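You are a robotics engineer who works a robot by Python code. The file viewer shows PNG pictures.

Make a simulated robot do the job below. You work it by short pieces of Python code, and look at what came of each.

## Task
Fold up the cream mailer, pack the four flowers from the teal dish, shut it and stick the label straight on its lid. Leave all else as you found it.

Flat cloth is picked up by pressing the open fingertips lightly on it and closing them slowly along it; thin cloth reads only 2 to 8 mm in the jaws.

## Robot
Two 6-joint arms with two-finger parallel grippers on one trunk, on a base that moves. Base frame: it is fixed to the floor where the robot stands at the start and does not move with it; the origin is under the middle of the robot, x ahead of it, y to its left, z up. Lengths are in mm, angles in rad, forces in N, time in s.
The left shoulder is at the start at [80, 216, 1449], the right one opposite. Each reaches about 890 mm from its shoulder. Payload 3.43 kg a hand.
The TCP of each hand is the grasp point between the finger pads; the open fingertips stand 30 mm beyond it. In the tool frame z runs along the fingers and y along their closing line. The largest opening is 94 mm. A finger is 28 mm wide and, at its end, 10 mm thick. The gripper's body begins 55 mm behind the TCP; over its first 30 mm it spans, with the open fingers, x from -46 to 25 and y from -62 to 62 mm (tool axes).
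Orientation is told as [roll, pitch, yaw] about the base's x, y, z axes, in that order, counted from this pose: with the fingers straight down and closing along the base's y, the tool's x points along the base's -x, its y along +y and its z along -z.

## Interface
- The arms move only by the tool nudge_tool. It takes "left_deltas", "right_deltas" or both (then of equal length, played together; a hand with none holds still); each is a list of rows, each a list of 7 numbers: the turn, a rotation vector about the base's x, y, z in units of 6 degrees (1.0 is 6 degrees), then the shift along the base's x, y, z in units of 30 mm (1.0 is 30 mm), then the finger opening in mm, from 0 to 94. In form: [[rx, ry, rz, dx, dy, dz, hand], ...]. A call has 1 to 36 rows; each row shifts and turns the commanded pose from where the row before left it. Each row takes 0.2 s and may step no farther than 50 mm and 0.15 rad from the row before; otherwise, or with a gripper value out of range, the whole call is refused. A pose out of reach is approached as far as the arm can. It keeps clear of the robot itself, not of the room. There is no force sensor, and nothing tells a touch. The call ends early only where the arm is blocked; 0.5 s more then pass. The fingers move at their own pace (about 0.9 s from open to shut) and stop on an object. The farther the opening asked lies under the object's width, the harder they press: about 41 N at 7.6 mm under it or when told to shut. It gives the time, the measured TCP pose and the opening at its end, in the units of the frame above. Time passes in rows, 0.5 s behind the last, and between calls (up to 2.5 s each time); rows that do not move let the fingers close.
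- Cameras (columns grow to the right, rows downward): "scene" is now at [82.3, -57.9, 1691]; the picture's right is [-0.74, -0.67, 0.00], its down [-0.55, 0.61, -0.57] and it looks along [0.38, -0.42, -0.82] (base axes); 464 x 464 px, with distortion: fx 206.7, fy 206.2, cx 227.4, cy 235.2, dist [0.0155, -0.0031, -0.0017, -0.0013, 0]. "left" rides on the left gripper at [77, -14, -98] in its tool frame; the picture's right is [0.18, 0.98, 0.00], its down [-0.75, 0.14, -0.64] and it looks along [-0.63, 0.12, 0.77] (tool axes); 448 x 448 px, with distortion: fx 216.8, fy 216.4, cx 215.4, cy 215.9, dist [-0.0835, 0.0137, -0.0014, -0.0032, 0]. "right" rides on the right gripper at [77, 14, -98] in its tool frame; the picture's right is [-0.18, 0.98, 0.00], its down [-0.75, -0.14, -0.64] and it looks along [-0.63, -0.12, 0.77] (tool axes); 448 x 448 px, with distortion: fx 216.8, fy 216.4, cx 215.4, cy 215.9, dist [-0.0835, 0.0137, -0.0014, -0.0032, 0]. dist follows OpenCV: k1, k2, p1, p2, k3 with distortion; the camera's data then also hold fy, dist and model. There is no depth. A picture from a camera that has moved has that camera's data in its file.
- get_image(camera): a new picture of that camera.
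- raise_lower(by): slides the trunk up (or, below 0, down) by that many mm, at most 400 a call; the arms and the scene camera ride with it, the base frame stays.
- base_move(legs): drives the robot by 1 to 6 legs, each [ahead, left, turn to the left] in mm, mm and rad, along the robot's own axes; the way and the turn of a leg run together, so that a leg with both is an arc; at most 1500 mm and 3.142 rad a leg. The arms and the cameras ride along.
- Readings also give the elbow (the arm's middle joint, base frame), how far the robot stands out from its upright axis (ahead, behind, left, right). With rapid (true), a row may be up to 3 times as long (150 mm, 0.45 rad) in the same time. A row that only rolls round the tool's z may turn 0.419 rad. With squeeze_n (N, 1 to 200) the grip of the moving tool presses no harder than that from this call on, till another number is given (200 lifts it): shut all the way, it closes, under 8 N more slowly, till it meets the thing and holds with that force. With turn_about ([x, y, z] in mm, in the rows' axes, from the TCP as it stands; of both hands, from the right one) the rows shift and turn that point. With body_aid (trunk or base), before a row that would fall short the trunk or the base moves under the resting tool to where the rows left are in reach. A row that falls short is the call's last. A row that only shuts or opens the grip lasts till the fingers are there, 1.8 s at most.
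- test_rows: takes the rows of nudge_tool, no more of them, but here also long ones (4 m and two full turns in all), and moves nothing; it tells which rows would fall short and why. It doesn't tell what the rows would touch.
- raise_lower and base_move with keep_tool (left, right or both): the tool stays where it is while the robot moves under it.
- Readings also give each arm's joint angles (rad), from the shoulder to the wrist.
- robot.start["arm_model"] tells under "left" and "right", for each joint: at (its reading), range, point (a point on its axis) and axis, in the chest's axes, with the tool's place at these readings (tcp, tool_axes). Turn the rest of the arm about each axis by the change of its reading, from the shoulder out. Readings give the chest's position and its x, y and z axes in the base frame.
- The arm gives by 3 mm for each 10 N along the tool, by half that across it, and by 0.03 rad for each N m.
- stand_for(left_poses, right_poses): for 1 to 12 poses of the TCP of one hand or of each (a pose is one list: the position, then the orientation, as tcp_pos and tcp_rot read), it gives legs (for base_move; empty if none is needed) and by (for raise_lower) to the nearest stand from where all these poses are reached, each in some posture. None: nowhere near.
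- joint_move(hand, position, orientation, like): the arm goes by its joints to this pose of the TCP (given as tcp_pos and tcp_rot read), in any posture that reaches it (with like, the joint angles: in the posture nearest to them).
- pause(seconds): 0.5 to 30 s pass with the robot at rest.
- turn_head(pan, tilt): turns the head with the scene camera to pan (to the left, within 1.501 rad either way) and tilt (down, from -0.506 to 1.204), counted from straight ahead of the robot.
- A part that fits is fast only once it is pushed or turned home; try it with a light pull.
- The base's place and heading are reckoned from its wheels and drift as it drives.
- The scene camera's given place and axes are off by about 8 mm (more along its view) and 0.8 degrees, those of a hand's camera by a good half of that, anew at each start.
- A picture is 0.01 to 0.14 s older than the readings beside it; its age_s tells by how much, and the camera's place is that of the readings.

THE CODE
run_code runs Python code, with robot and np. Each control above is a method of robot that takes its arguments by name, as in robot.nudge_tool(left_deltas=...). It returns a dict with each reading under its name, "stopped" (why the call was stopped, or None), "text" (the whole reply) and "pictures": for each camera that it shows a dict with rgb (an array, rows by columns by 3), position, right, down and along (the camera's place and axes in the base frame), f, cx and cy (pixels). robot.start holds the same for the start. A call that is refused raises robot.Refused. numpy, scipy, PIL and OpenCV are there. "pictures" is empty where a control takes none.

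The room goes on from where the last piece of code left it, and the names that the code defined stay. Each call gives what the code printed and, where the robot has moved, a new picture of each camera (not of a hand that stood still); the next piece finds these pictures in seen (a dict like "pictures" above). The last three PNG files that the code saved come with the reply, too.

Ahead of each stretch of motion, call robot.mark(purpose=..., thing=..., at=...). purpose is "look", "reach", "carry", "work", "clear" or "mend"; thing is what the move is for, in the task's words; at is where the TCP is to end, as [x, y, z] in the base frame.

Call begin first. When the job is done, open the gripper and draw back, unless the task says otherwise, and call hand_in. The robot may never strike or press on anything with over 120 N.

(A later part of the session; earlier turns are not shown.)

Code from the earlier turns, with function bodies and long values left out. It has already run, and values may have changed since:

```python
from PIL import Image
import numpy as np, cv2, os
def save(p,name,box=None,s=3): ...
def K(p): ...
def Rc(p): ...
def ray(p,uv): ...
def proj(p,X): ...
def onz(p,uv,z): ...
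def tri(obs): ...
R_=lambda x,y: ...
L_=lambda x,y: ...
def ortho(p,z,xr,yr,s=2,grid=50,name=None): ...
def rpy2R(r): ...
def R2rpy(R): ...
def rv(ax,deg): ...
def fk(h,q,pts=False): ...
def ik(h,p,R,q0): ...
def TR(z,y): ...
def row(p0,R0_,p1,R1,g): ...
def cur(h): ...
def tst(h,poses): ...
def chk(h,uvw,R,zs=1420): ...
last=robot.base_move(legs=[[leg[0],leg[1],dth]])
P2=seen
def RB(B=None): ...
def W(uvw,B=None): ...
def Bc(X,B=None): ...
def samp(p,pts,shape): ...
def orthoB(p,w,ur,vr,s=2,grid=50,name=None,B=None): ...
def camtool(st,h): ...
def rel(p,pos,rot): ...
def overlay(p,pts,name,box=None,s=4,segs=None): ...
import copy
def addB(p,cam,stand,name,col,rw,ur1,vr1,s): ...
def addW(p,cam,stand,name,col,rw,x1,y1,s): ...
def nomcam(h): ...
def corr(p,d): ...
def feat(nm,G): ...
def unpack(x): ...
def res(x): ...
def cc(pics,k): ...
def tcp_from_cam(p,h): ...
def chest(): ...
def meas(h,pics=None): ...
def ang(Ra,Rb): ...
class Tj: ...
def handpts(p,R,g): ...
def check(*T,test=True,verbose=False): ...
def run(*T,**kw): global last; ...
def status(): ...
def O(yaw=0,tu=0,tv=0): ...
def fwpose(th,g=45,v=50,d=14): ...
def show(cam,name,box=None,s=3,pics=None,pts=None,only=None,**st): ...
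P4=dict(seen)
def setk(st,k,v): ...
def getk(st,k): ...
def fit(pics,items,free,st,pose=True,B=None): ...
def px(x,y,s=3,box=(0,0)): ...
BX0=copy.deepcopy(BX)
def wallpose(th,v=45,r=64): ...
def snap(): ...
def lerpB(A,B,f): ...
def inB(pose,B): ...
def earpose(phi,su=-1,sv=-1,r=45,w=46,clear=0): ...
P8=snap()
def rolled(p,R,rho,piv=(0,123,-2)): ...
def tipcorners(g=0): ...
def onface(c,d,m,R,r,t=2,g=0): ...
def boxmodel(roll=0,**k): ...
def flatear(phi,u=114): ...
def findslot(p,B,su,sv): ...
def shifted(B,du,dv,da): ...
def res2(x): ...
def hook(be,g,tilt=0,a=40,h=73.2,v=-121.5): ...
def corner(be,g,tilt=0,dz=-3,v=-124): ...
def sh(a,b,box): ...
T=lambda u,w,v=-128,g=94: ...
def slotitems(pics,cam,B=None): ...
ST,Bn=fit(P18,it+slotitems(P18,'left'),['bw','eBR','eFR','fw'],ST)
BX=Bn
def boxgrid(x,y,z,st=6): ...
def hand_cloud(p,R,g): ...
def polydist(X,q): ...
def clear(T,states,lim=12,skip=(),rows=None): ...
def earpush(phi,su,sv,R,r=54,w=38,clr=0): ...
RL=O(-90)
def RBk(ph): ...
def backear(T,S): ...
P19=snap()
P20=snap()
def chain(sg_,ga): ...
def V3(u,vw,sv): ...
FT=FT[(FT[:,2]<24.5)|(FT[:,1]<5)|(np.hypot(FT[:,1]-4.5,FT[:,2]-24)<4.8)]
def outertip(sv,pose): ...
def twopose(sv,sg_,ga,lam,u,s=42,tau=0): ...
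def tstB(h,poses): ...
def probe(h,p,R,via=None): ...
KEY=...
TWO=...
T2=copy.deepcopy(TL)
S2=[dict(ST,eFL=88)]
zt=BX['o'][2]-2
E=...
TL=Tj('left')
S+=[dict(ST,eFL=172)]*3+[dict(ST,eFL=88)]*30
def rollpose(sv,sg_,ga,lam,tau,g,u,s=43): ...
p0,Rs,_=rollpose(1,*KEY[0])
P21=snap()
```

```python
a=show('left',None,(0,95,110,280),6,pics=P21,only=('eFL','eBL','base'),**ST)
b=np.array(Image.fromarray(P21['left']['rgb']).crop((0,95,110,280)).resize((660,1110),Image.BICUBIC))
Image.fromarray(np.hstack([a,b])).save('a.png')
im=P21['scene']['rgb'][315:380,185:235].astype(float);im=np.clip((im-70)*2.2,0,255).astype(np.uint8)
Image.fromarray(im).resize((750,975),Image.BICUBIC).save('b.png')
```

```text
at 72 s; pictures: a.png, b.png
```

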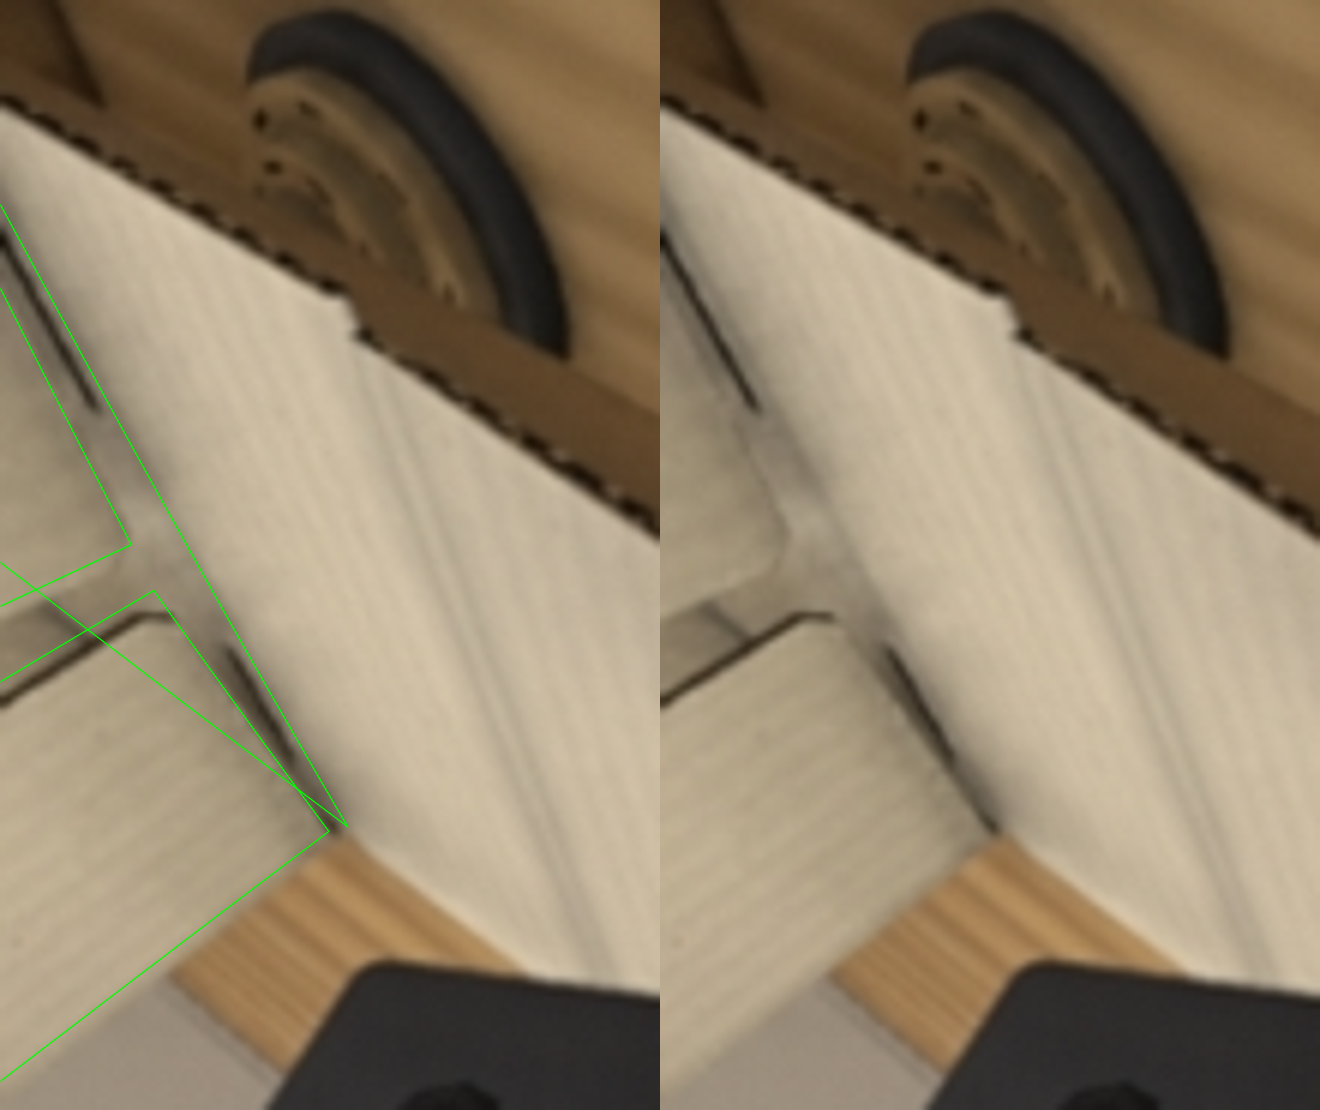

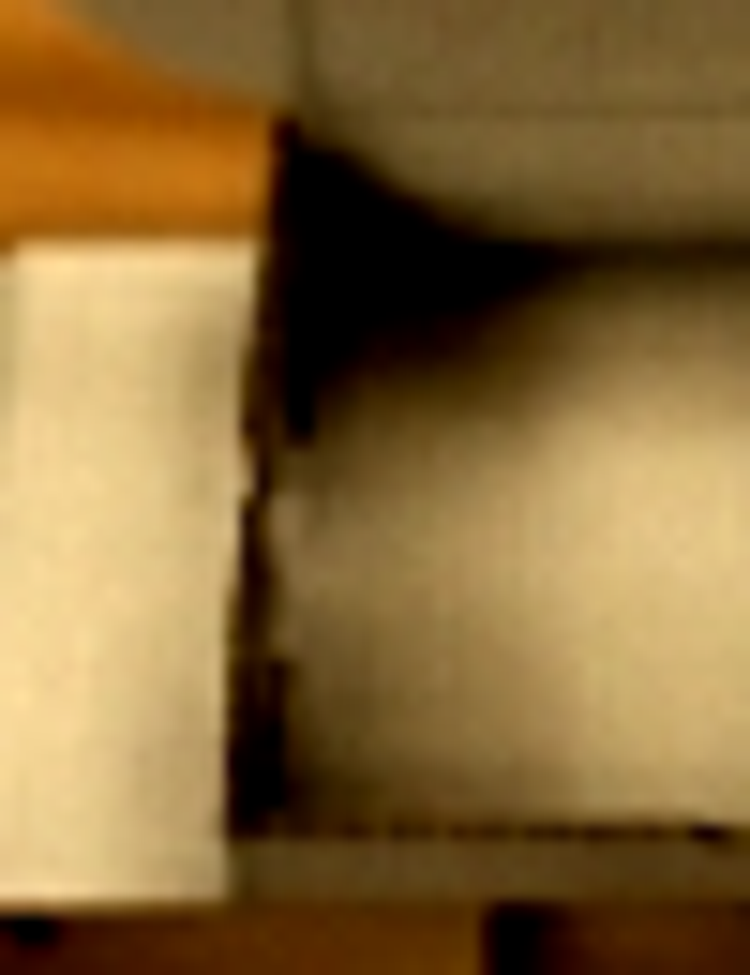

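```python
TL=Tj('left')
for k in KEY[:9]:
    p,R,g=rollpose(1,*k);TL.to(p+[0,-1.5,0],R,g,n=1)
check(TL,test=False)
robot.mark(purpose='work',thing='cream mailer left side wall',at=W(TL.p).tolist())
run(TL)
ST.update(sL=(71,26.5,26.5))
P22=snap();show('left','a.png',pics=P22,**ST);show('scene','c.png',(130,250,330,400),6,pics=P22,**ST);
```

```text
rows 9
left ik err 0.0 maxdq 0.15 q6 -1.88..-1.49 q7 -0.68..-0.30 elbow min 1.45 step 32 0.106  minv(wrist/elbow) 220 low -49.0
hand gap 180 at row 9
t 74.4 chest z 1447.6
left at [-52.2 176.9  95.4] dev [-2.3  2.  -2.2] rot dev [-0.004 -0.001  0.002] open 78.3
right at [ -1.1 -99.8 103.9] dev [1.2 1.9 7.9] rot dev [-0.001 -0.006 -0.002] open 85.5
at 74 s; pictures: scene, left, a.png, c.png
```

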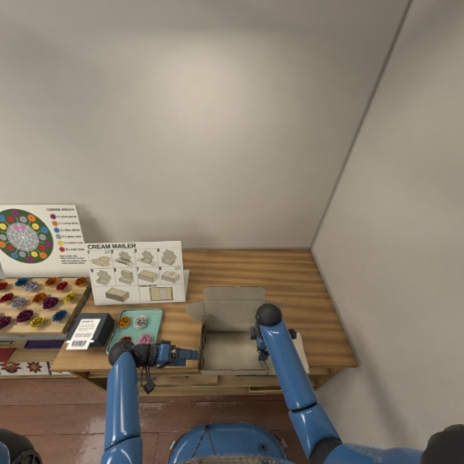

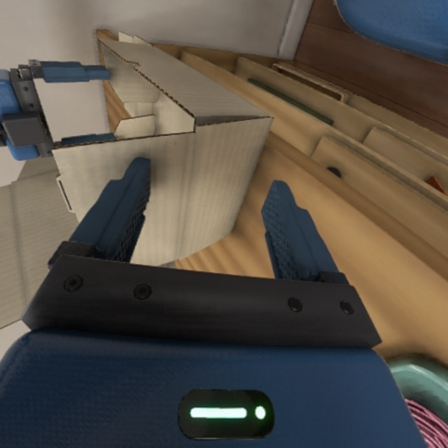

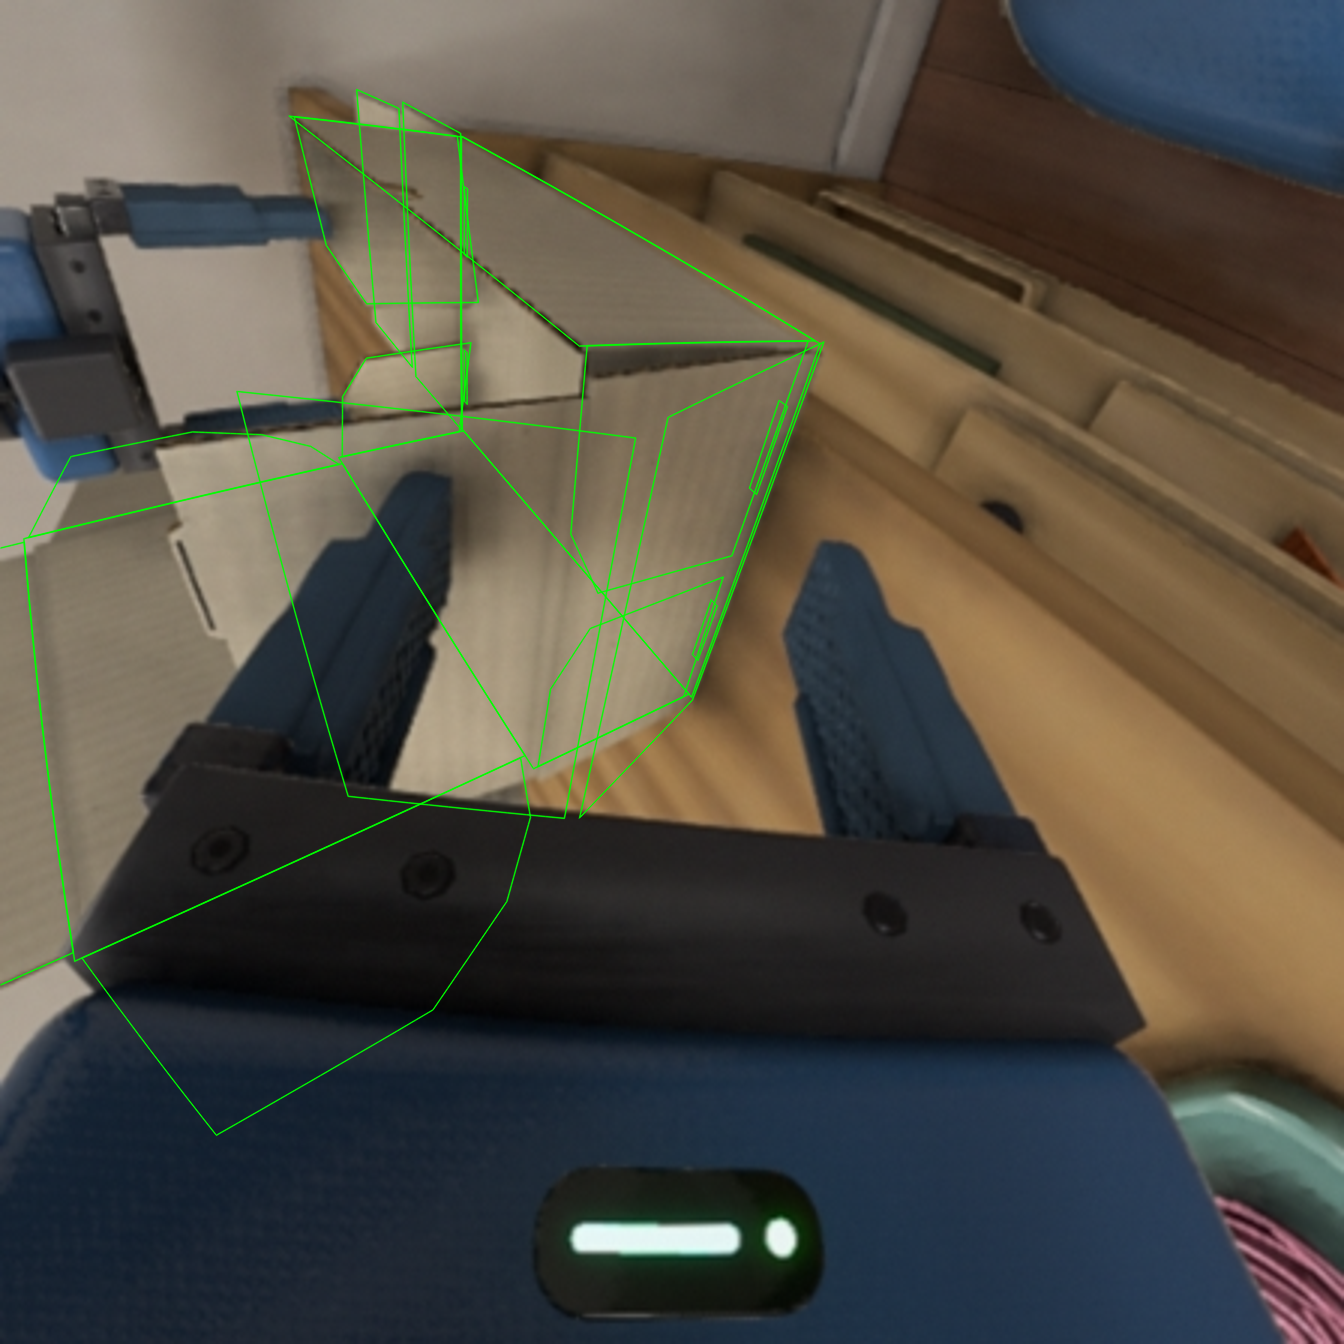

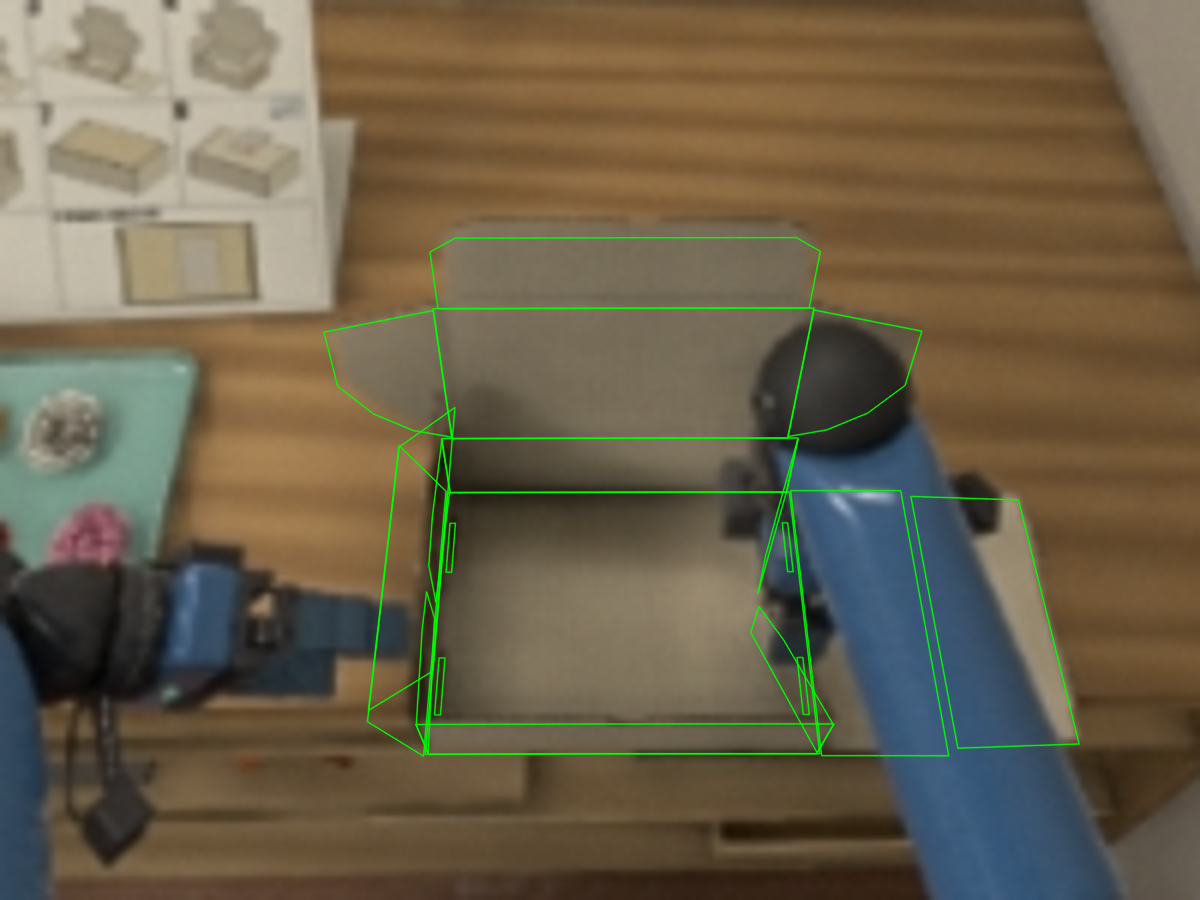

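```python
it=[('left',px(158,446),'iL',1),('left',px(586,397),'iL',0),('left',px(588,379),'oL',1),('left',px(820,343),'oL',0),('left',px(690,697),'oL',3),('left',px(581,347),'fw',2),('left',px(300,120),'fw',1),('left',px(600,748),'oL',(2,3))]
ST2,Bn=fit(P22,it,['sL0','sL1','fw'],dict(ST,sL=(86,2,0)))
TWO=[(88.5,58,46,-42,43,6),(88.5,70,39,-40,43,5),(88.5,81,32,-37,43,4),(88.5,92,25,-34,43,3),(88.5,103,17,-30,43),(88.5,114,9,-27,43),(88.5,126,2,-25,43),(88.5,138,0,-25),(88.5,150,0,-25,40),(88.5,162,0,-25,34),(89,172,0,-25,28)]
TL=Tj('left')
for k in[(89,8,54,6,78,-47,38),(89,20,53,6,75,-46,40),(89,32,52,6,71,-45,41),(88.5,45,50,6,66,-44,42)]:
    ps=rollpose(1,*k);TL.to(*ps,n=1);print(k[:2],ps[0].round(1),outertip(1,ps).round(1))
for k in TWO[:3]:
    ps=twopose(1,*k);TL.to(*ps,n=1);print(k[:2],ps[0].round(1),round(ps[2],1),outertip(1,ps).round(1))
check(TL,test=False)
robot.mark(purpose='work',thing='cream mailer left side wall',at=W(TL.p).tolist())
run(TL)
ST.update(sL=(88.5,40.5,40.5))
P23=snap();show('left','a.png',pics=P23,only=('iL','oL','fw','eFL','eBL'),**ST);show('scene','c.png',(130,250,330,400),6,pics=P23,**ST);
```

```text
shift [ 0.9 -0.8  0. ] turn 0.1 {'fw': np.float64(87.5), 'eFR': np.int64(118), 'eBR': np.int64(112), 'bw': np.int64(87), 'eBL': np.int64(88), 'eFL': np.int64(88), 'sL': array([85. , 11.9,  0. ])} res [-2.7  0.  -6.2  0.3  3.2 -0.2  0.  -0.   0.1  0.9 -1.6  0.2 -3.8 -0.6 -1. ]
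(89, 8) [-49.9 171.4 102.1] [-46.9 171.4  53.9]
(89, 20) [-48.9 162.2 104.9] [-45.9 162.2  57.9]
(89, 32) [-47.9 152.8 105.4] [-44.9 152.3  60. ]
(88.5, 45) [-46.9 144.  105.2] [-43.9 143.5  61.7]
(88.5, 58) [-45.1 127.9 110.2] 55.6 [-42.2 126.8  70.6]
(88.5, 70) [-42.6 122.7 106.7] 56.5 [-40.1 126.8  66.8]
(88.5, 81) [-39.1 118.1 103.4] 55.7 [-37.1 126.7  64.5]
rows 7
left ik err 0.0 maxdq 0.13 q6 -1.73..-1.57 q7 -0.30..0.07 elbow min 1.68 step 17 0.123  minv(wrist/elbow) 220 low 39.6
hand gap 137 at row 6
t 76.3 chest z 1447.6
left at [-40.6 119.2 103.8] dev [-1.5  1.1  0.4] rot dev [-0.003 -0.003  0.001] open 55.8
right at [ -0.9 -99.8 103.7] dev [1.4 1.9 7.7] rot dev [ 0.    -0.006 -0.002] open 85.5
at 76 s; pictures: scene, left, a.png, c.png
```

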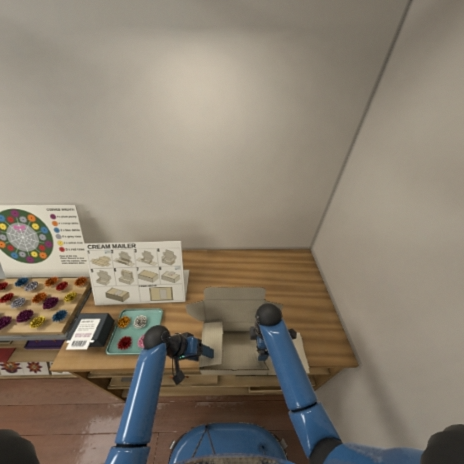

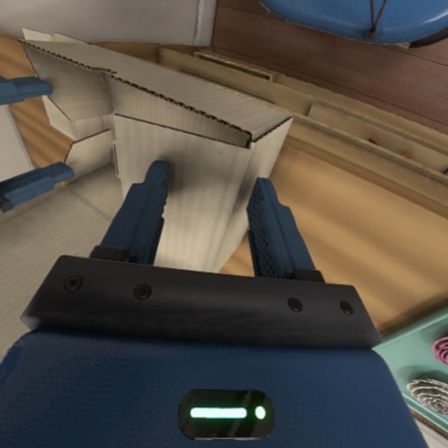

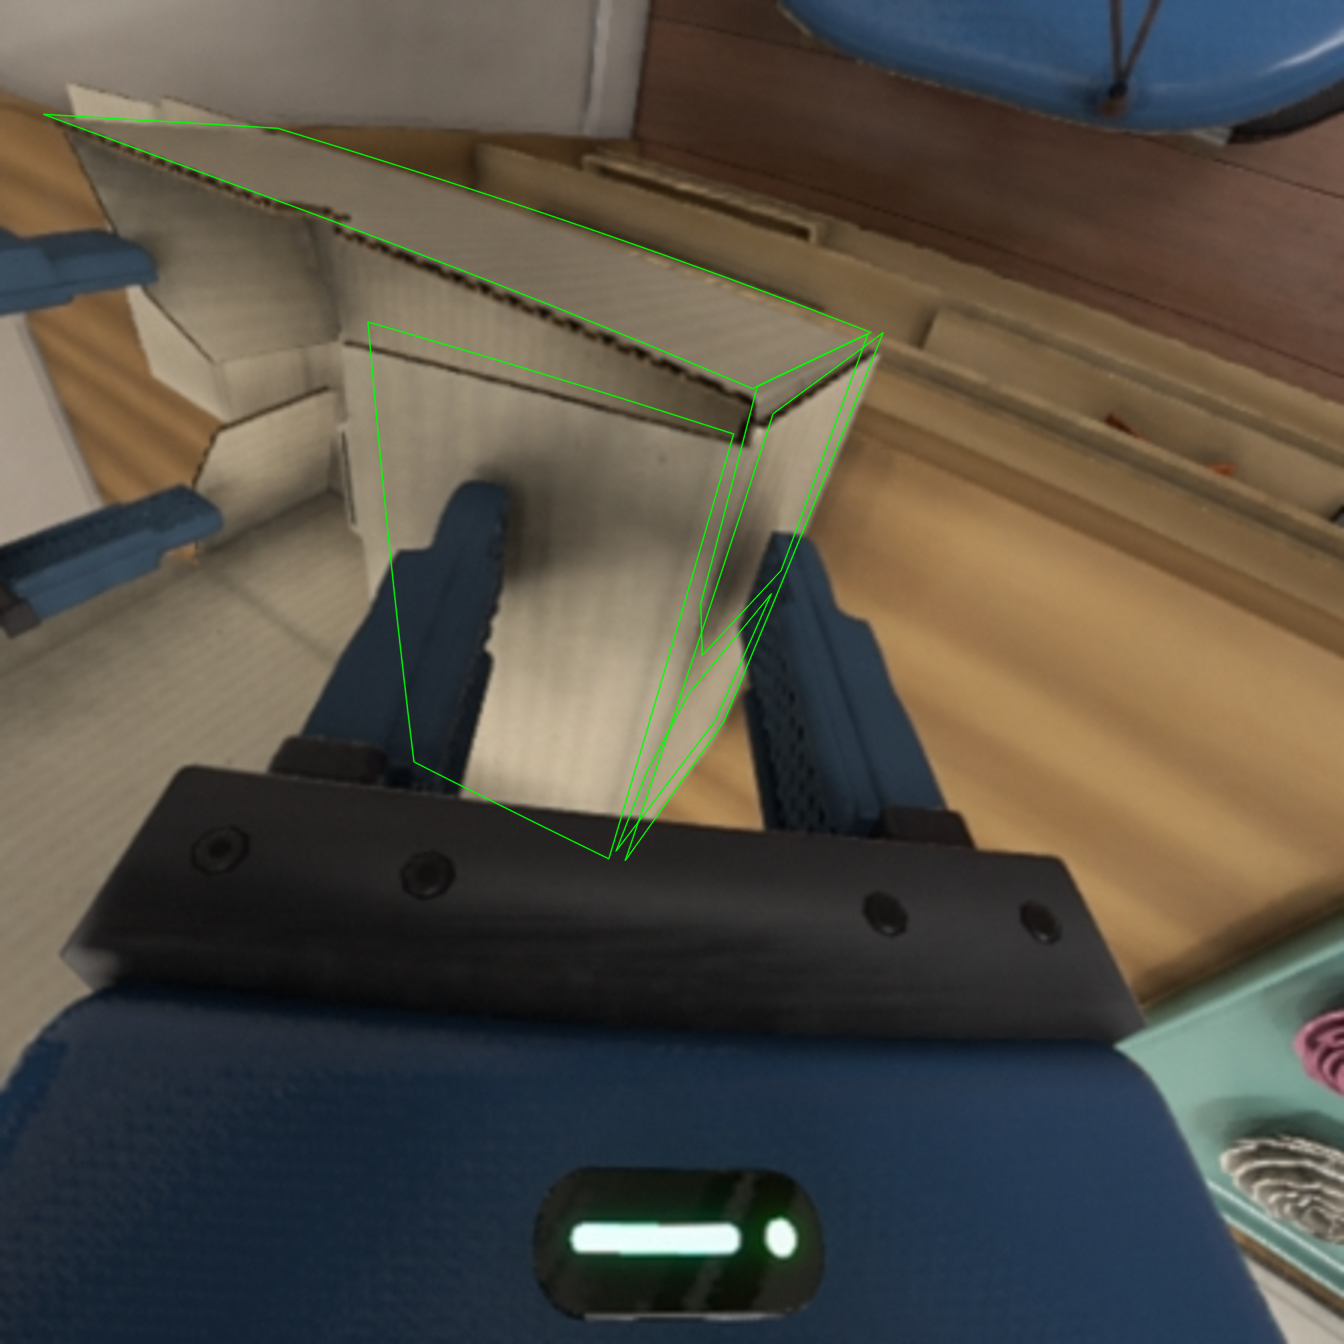

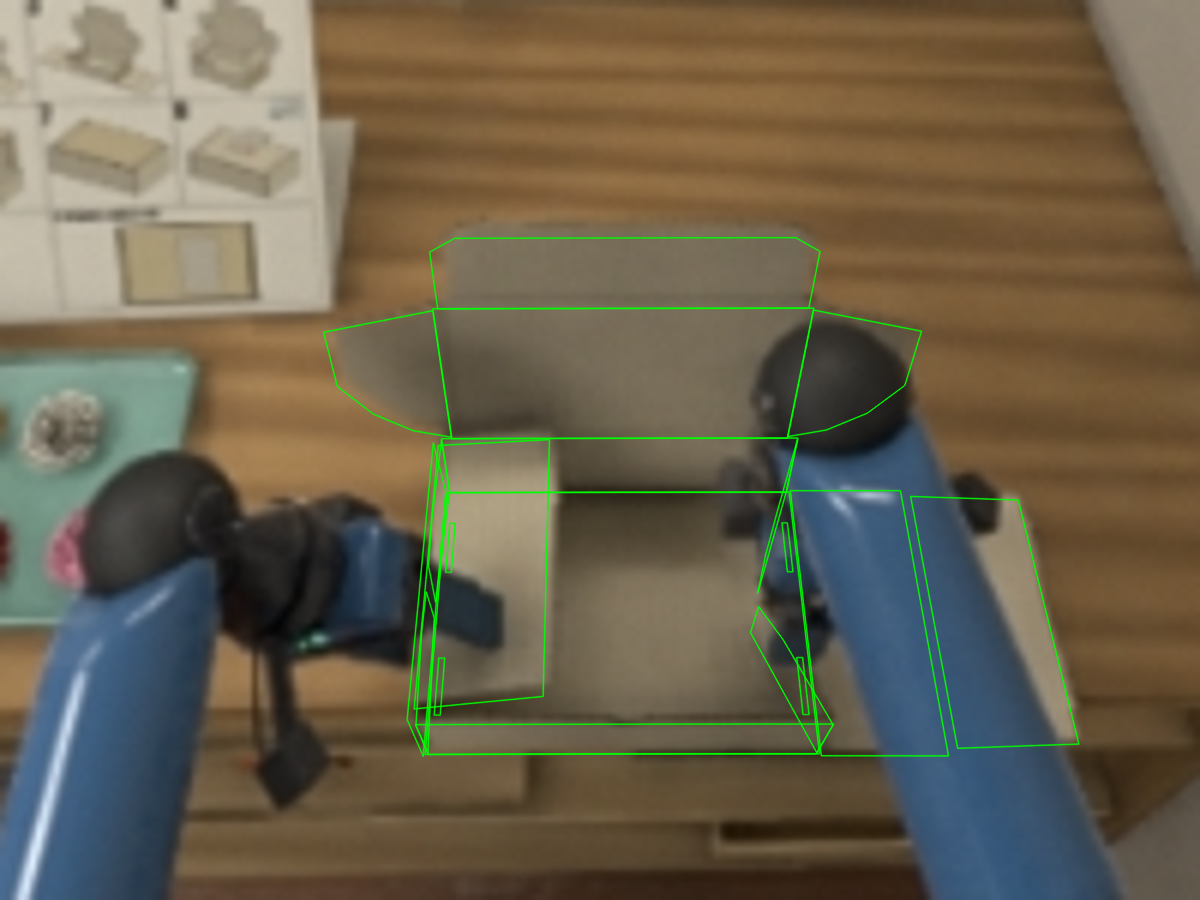

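```python
it=[('left',px(344,345),'iL',1),('left',px(748,445),'iL',0),('left',px(764,428),'oL',1),('left',px(878,355),'oL',0),('left',px(753,401),'fw',2),('left',px(62,125),'fw',1),('left',px(450,280),'fw',(1,2)),('left',px(690,770),'oL',(2,3)),('left',px(360,560),'iL',(1,2))]
ST2,Bn=fit(P23,it,['sL0','sL1','sL2','fw'],ST)
show('left','a.png',(200,95,320,200),10,pics=P23,only=('iL','oL','fw','eFL'),B=Bn,**ST2);save(P23['left'],'b.png',(200,95,320,200),10)
print(slotitems(P23,'right'));_=fit(P23,slotitems(P23,'right'),[],ST);_=fit(P19,slotitems(P19,'right'),[],ST)
```

```text
shift [3.1 0.9 0. ] turn 0.1 {'fw': np.float64(87.1), 'eFR': np.int64(118), 'eBR': np.int64(112), 'bw': np.int64(87), 'eBL': np.int64(88), 'eFL': np.int64(88), 'sL': array([89.3, 44.1, 30.3])} res [-0.6  0.4 -7.4  0.5  0.6  0.   0.9 -3.5 -0.2  0.5 -4.6  0.   0.6 -0.5  2.6]
[]
shift [0. 0. 0.] turn 0.0 {'fw': np.float64(87.5), 'eFR': np.int64(118), 'eBR': np.int64(112), 'bw': np.int64(87), 'eBL': np.int64(88), 'eFL': np.int64(88), 'sL': array([88.5, 40.5, 40.5])} res []
shift [0. 0. 0.] turn 0.0 {'fw': np.float64(87.5), 'eFR': np.int64(118), 'eBR': np.int64(112), 'bw': np.int64(87), 'eBL': np.int64(88), 'eFL': np.int64(88), 'sL': array([88.5, 40.5, 40.5])} res []
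at 76 s; pictures: a.png, b.png
```

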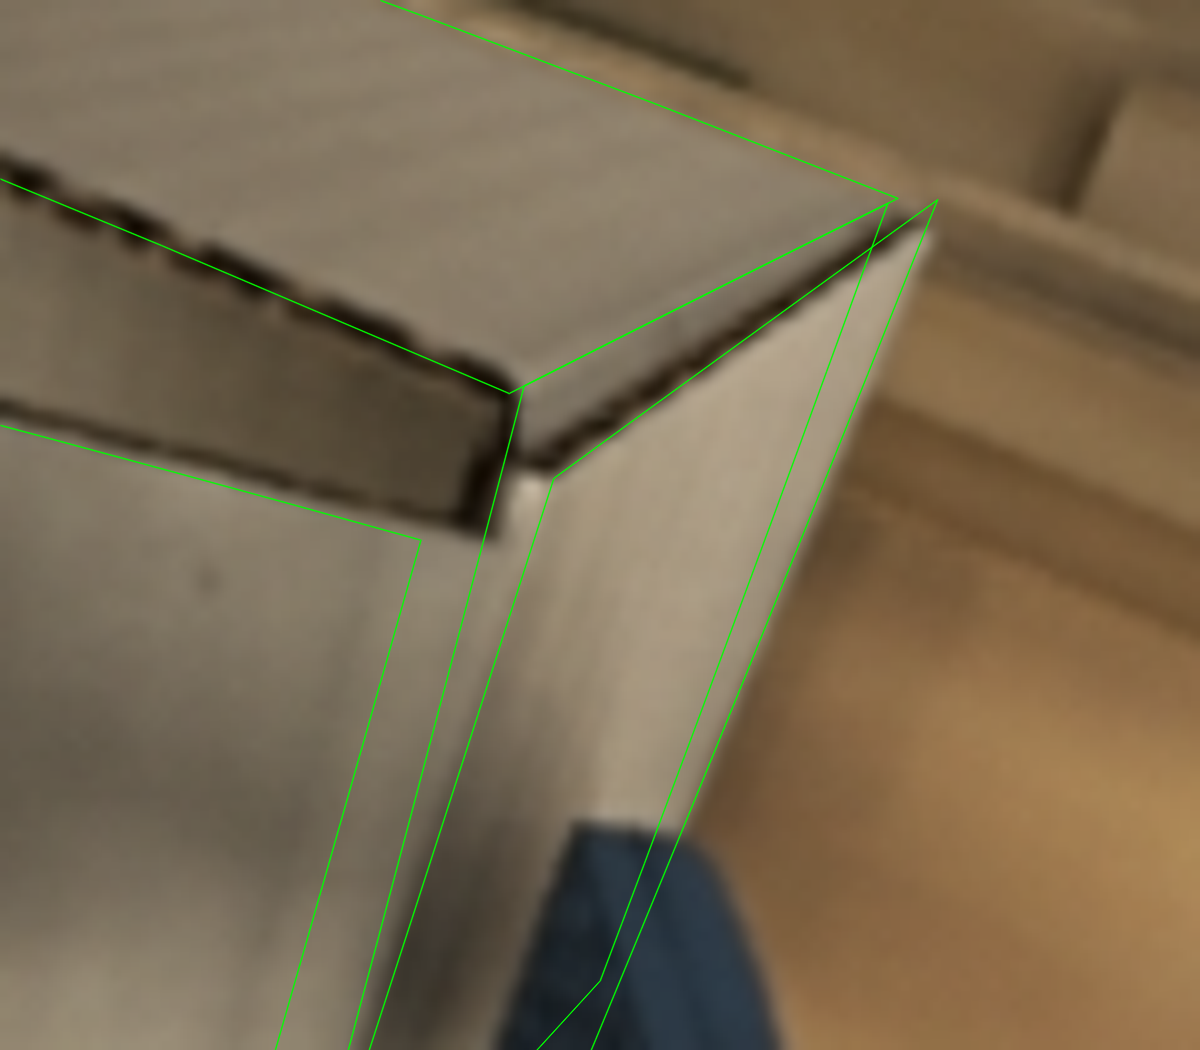

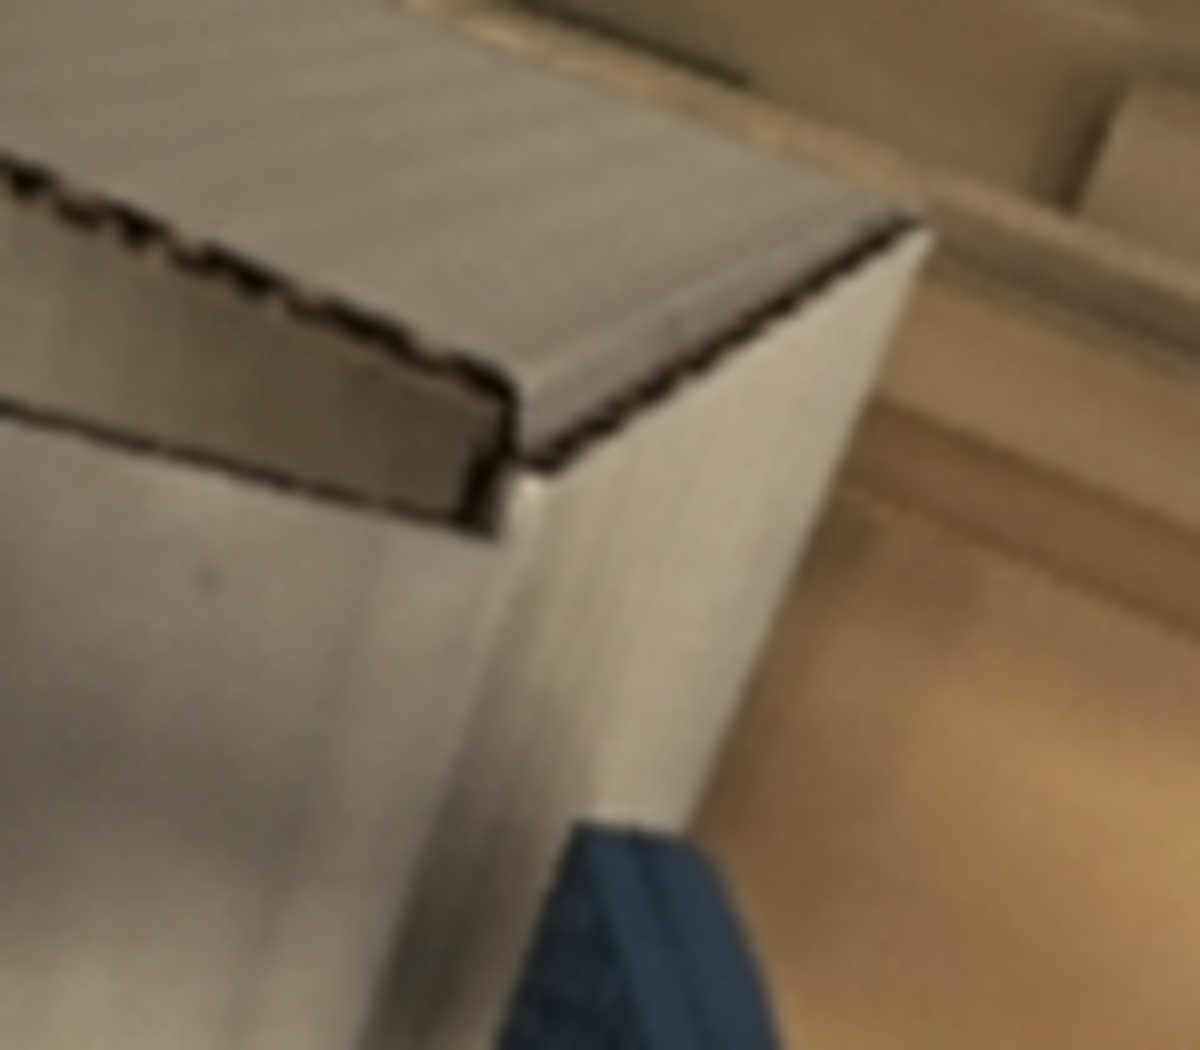

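```python
def addq(T,ps):
    p,R,g=ps
    if abs(g-T.g)<3.05: g=T.g
    T.to(p,R,g,n=1)
TL=Tj('left')
for k in TWO[3:]:
    ps=twopose(1,*k);addq(TL,(ps[0]+[1,-.5,0],ps[1],ps[2]));print(k[:2],ps[0].round(1),round(TL.g,1))
TL.wait(1)
check(TL,test=False)
robot.mark(purpose='work',thing='cream mailer left side wall',at=W(TL.p).tolist())
run(TL)
ST.update(sL=(89,86,86))
P24=snap();show('left','a.png',pics=P24,only=('iL','oL','fw','slot1L','slot-1L'),**ST);save(P24['right'],'b.png',(150,230,330,300),7);
```

```text
(88.5, 92) [-35.6 114.2  99.6] 55.7
(88.5, 103) [-30.  110.4  95.8] 51.3
(88.5, 114) [-27.  107.3  91.9] 48.0
(88.5, 126) [-25.  105.6  86.6] 43.8
(88.5, 138) [-25.  107.5  80.4] 37.7
(88.5, 150) [-25.  111.2  75.8] 30.0
(88.5, 162) [-25.  115.8  76.8] 20.8
(89, 172) [-25.  118.7  80.2] 14.4
rows 9
left ik err 0.0 maxdq 0.14 q6 -1.71..-1.57 q7 0.07..0.39 elbow min 1.76 step 8 0.149  minv(wrist/elbow) 107 low 45.8
hand gap 101 at row 4
t 78.3 chest z 1448.9
left at [-24.5 115.8  82.1] dev [-0.5 -2.4  1.9] rot dev [-0.01  -0.006 -0.004] open 16.3
right at [  -0.9 -100.1  104.4] dev [1.3 1.7 8.4] rot dev [ 0.004 -0.005 -0.003] open 85.3
at 78 s; pictures: scene, left, a.png, b.png
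```

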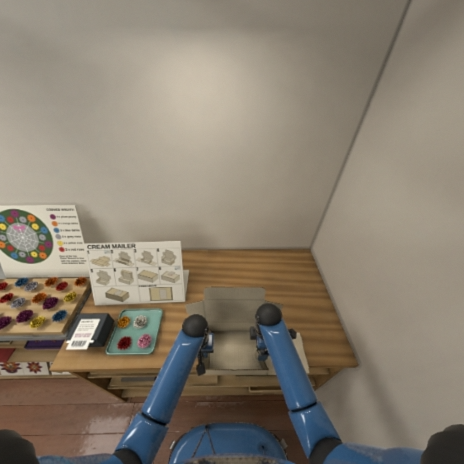

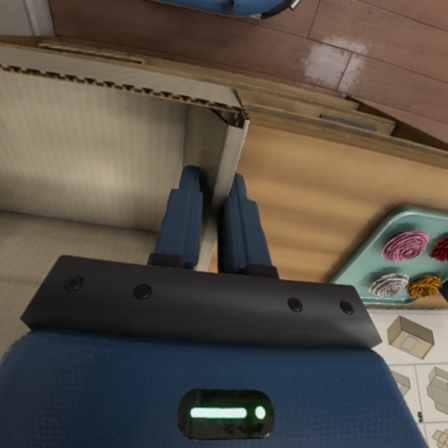

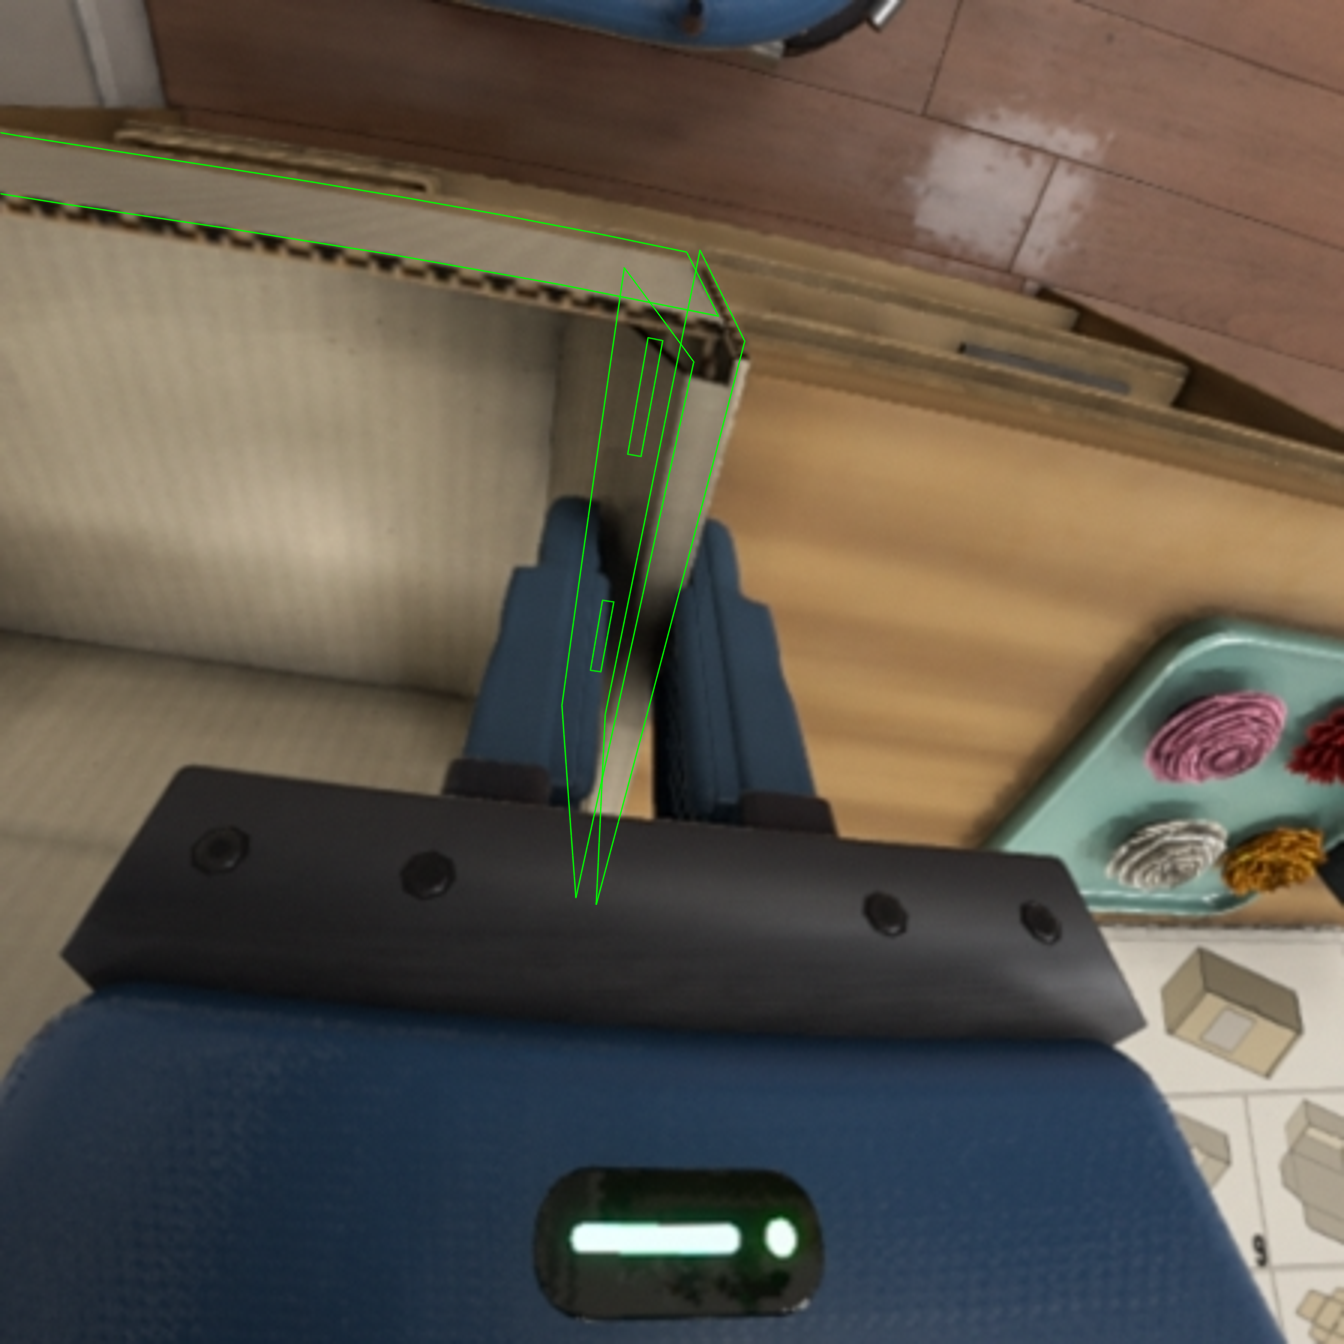

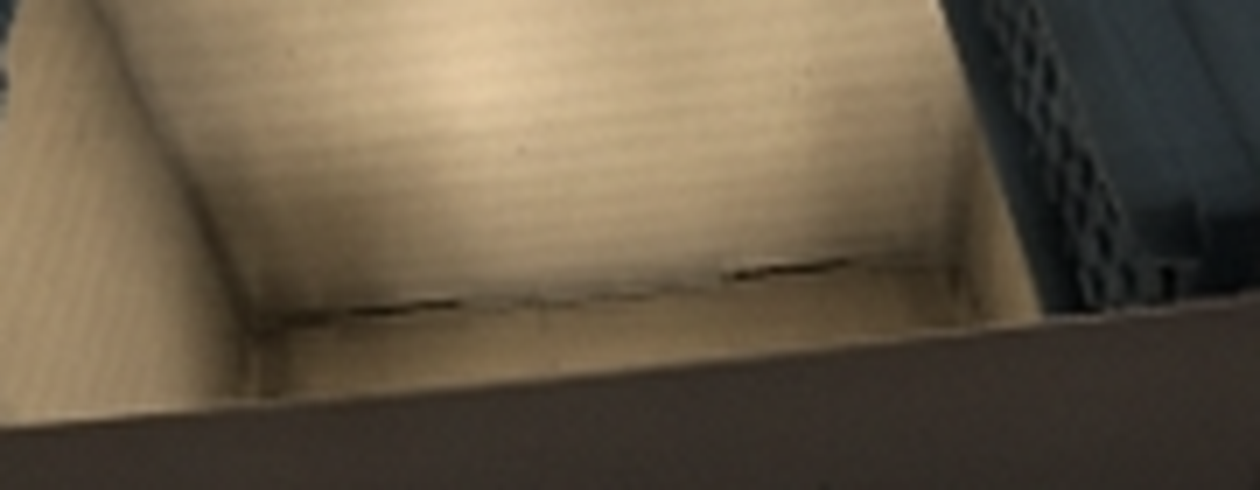

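```python
for w in(0,3,6,10):
    z=BX['o'][2]+w
    print(w,[Bc(onz(cc(P24,'left'),px(*q),z)).round(1) for q in[(563,322),(549,490)]],[Bc(onz(cc(P24,'right'),px(*q,7,(150,230)),z)).round(1) for q in[(352,311),(456,304),(728,274),(848,262)]])
z=BX['o'][2]+80.5
print('spine',[Bc(onz(cc(P24,'left'),px(*q),z)).round(1) for q in[(692,377),(729,385),(748,362),(655,590),(690,590)]])
im=P24['left']['rgb'][80:200,160:270].astype(float);Image.fromarray(np.clip((im/255)**.7*330,0,255).astype(np.uint8)).resize((1100,1200),Image.BICUBIC).save('a.png')
print(last['text'])
```

```text
0 [array([-57.8,  93. ,   0. ]), array([-10.7,  93.7,   0. ])] [array([56.9, 92.2,  0. ]), array([34. , 93.5,  0. ]), array([-24.9,  93.1,   0. ]), array([-50.2,  93.6,   0. ])]
3 [array([-58.6,  93.2,   3. ]), array([-12.3,  94. ,   3. ])] [array([55.7, 88. ,  3. ]), array([33.2, 89.2,  3. ]), array([-24.8,  88.8,   3. ]), array([-49.8,  89.4,   3. ])]
6 [array([-59.3,  93.5,   6. ]), array([-13.9,  94.2,   6. ])] [array([54.5, 83.8,  6. ]), array([32.4, 85. ,  6. ]), array([-24.7,  84.6,   6. ]), array([-49.3,  85.2,   6. ])]
10 [array([-60.3,  93.8,  10. ]), array([-16. ,  94.5,  10. ])] [array([53. , 78.2, 10. ]), array([31.3, 79.4, 10. ]), array([-24.5,  79. ,  10. ]), array([-48.6,  79.5,  10. ])]
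spine [array([-74.2, 118. ,  80.5]), array([-74.1, 123.5,  80.5]), array([-77.8, 125.3,  80.5]), array([-36.9, 119.8,  80.5]), array([-38.1, 125.9,  80.5])]
t: 78.3
left_tcp_pos: [476.2, -375.4, 884.3]
left_tcp_rot: [-0.01, -0.006, -0.16]
left_opening: 16.3
left_joint angles: [-0.37, -0.091, 0.0, 1.792, 0.007, -1.693, 0.361]
left_elbow: [203.6, -216.4, 1081.9]
right_tcp_pos: [466.0, -592.0, 906.3]
right_tcp_rot: [-0.005, -0.004, 1.416]
right_opening: 85.3
right_joint angles: [-0.286, -0.049, 0.0, 1.819, 0.002, -1.766, -1.279]
right_elbow: [151.0, -637.1, 1086.2]
left joints allow a turn about the tool's z of: [3.316, -2.618]
trunk travel left (down, up): [-780.0, 60.0]
robot x, y, heading: [86.1, -411.5, -0.145]
stands out: [462.0, 379.0, 374.0, 373.0]
chest position: [83.4, -413.4, 1448.9]
chest axes: [[0.989, -0.1482, 0.0013], [0.1482, 0.989, 0.0003], [-0.0013, -0.0001, 1.0]]
head pan, tilt: [0.0, 0.75]
at 78 s; pictures: a.png
```

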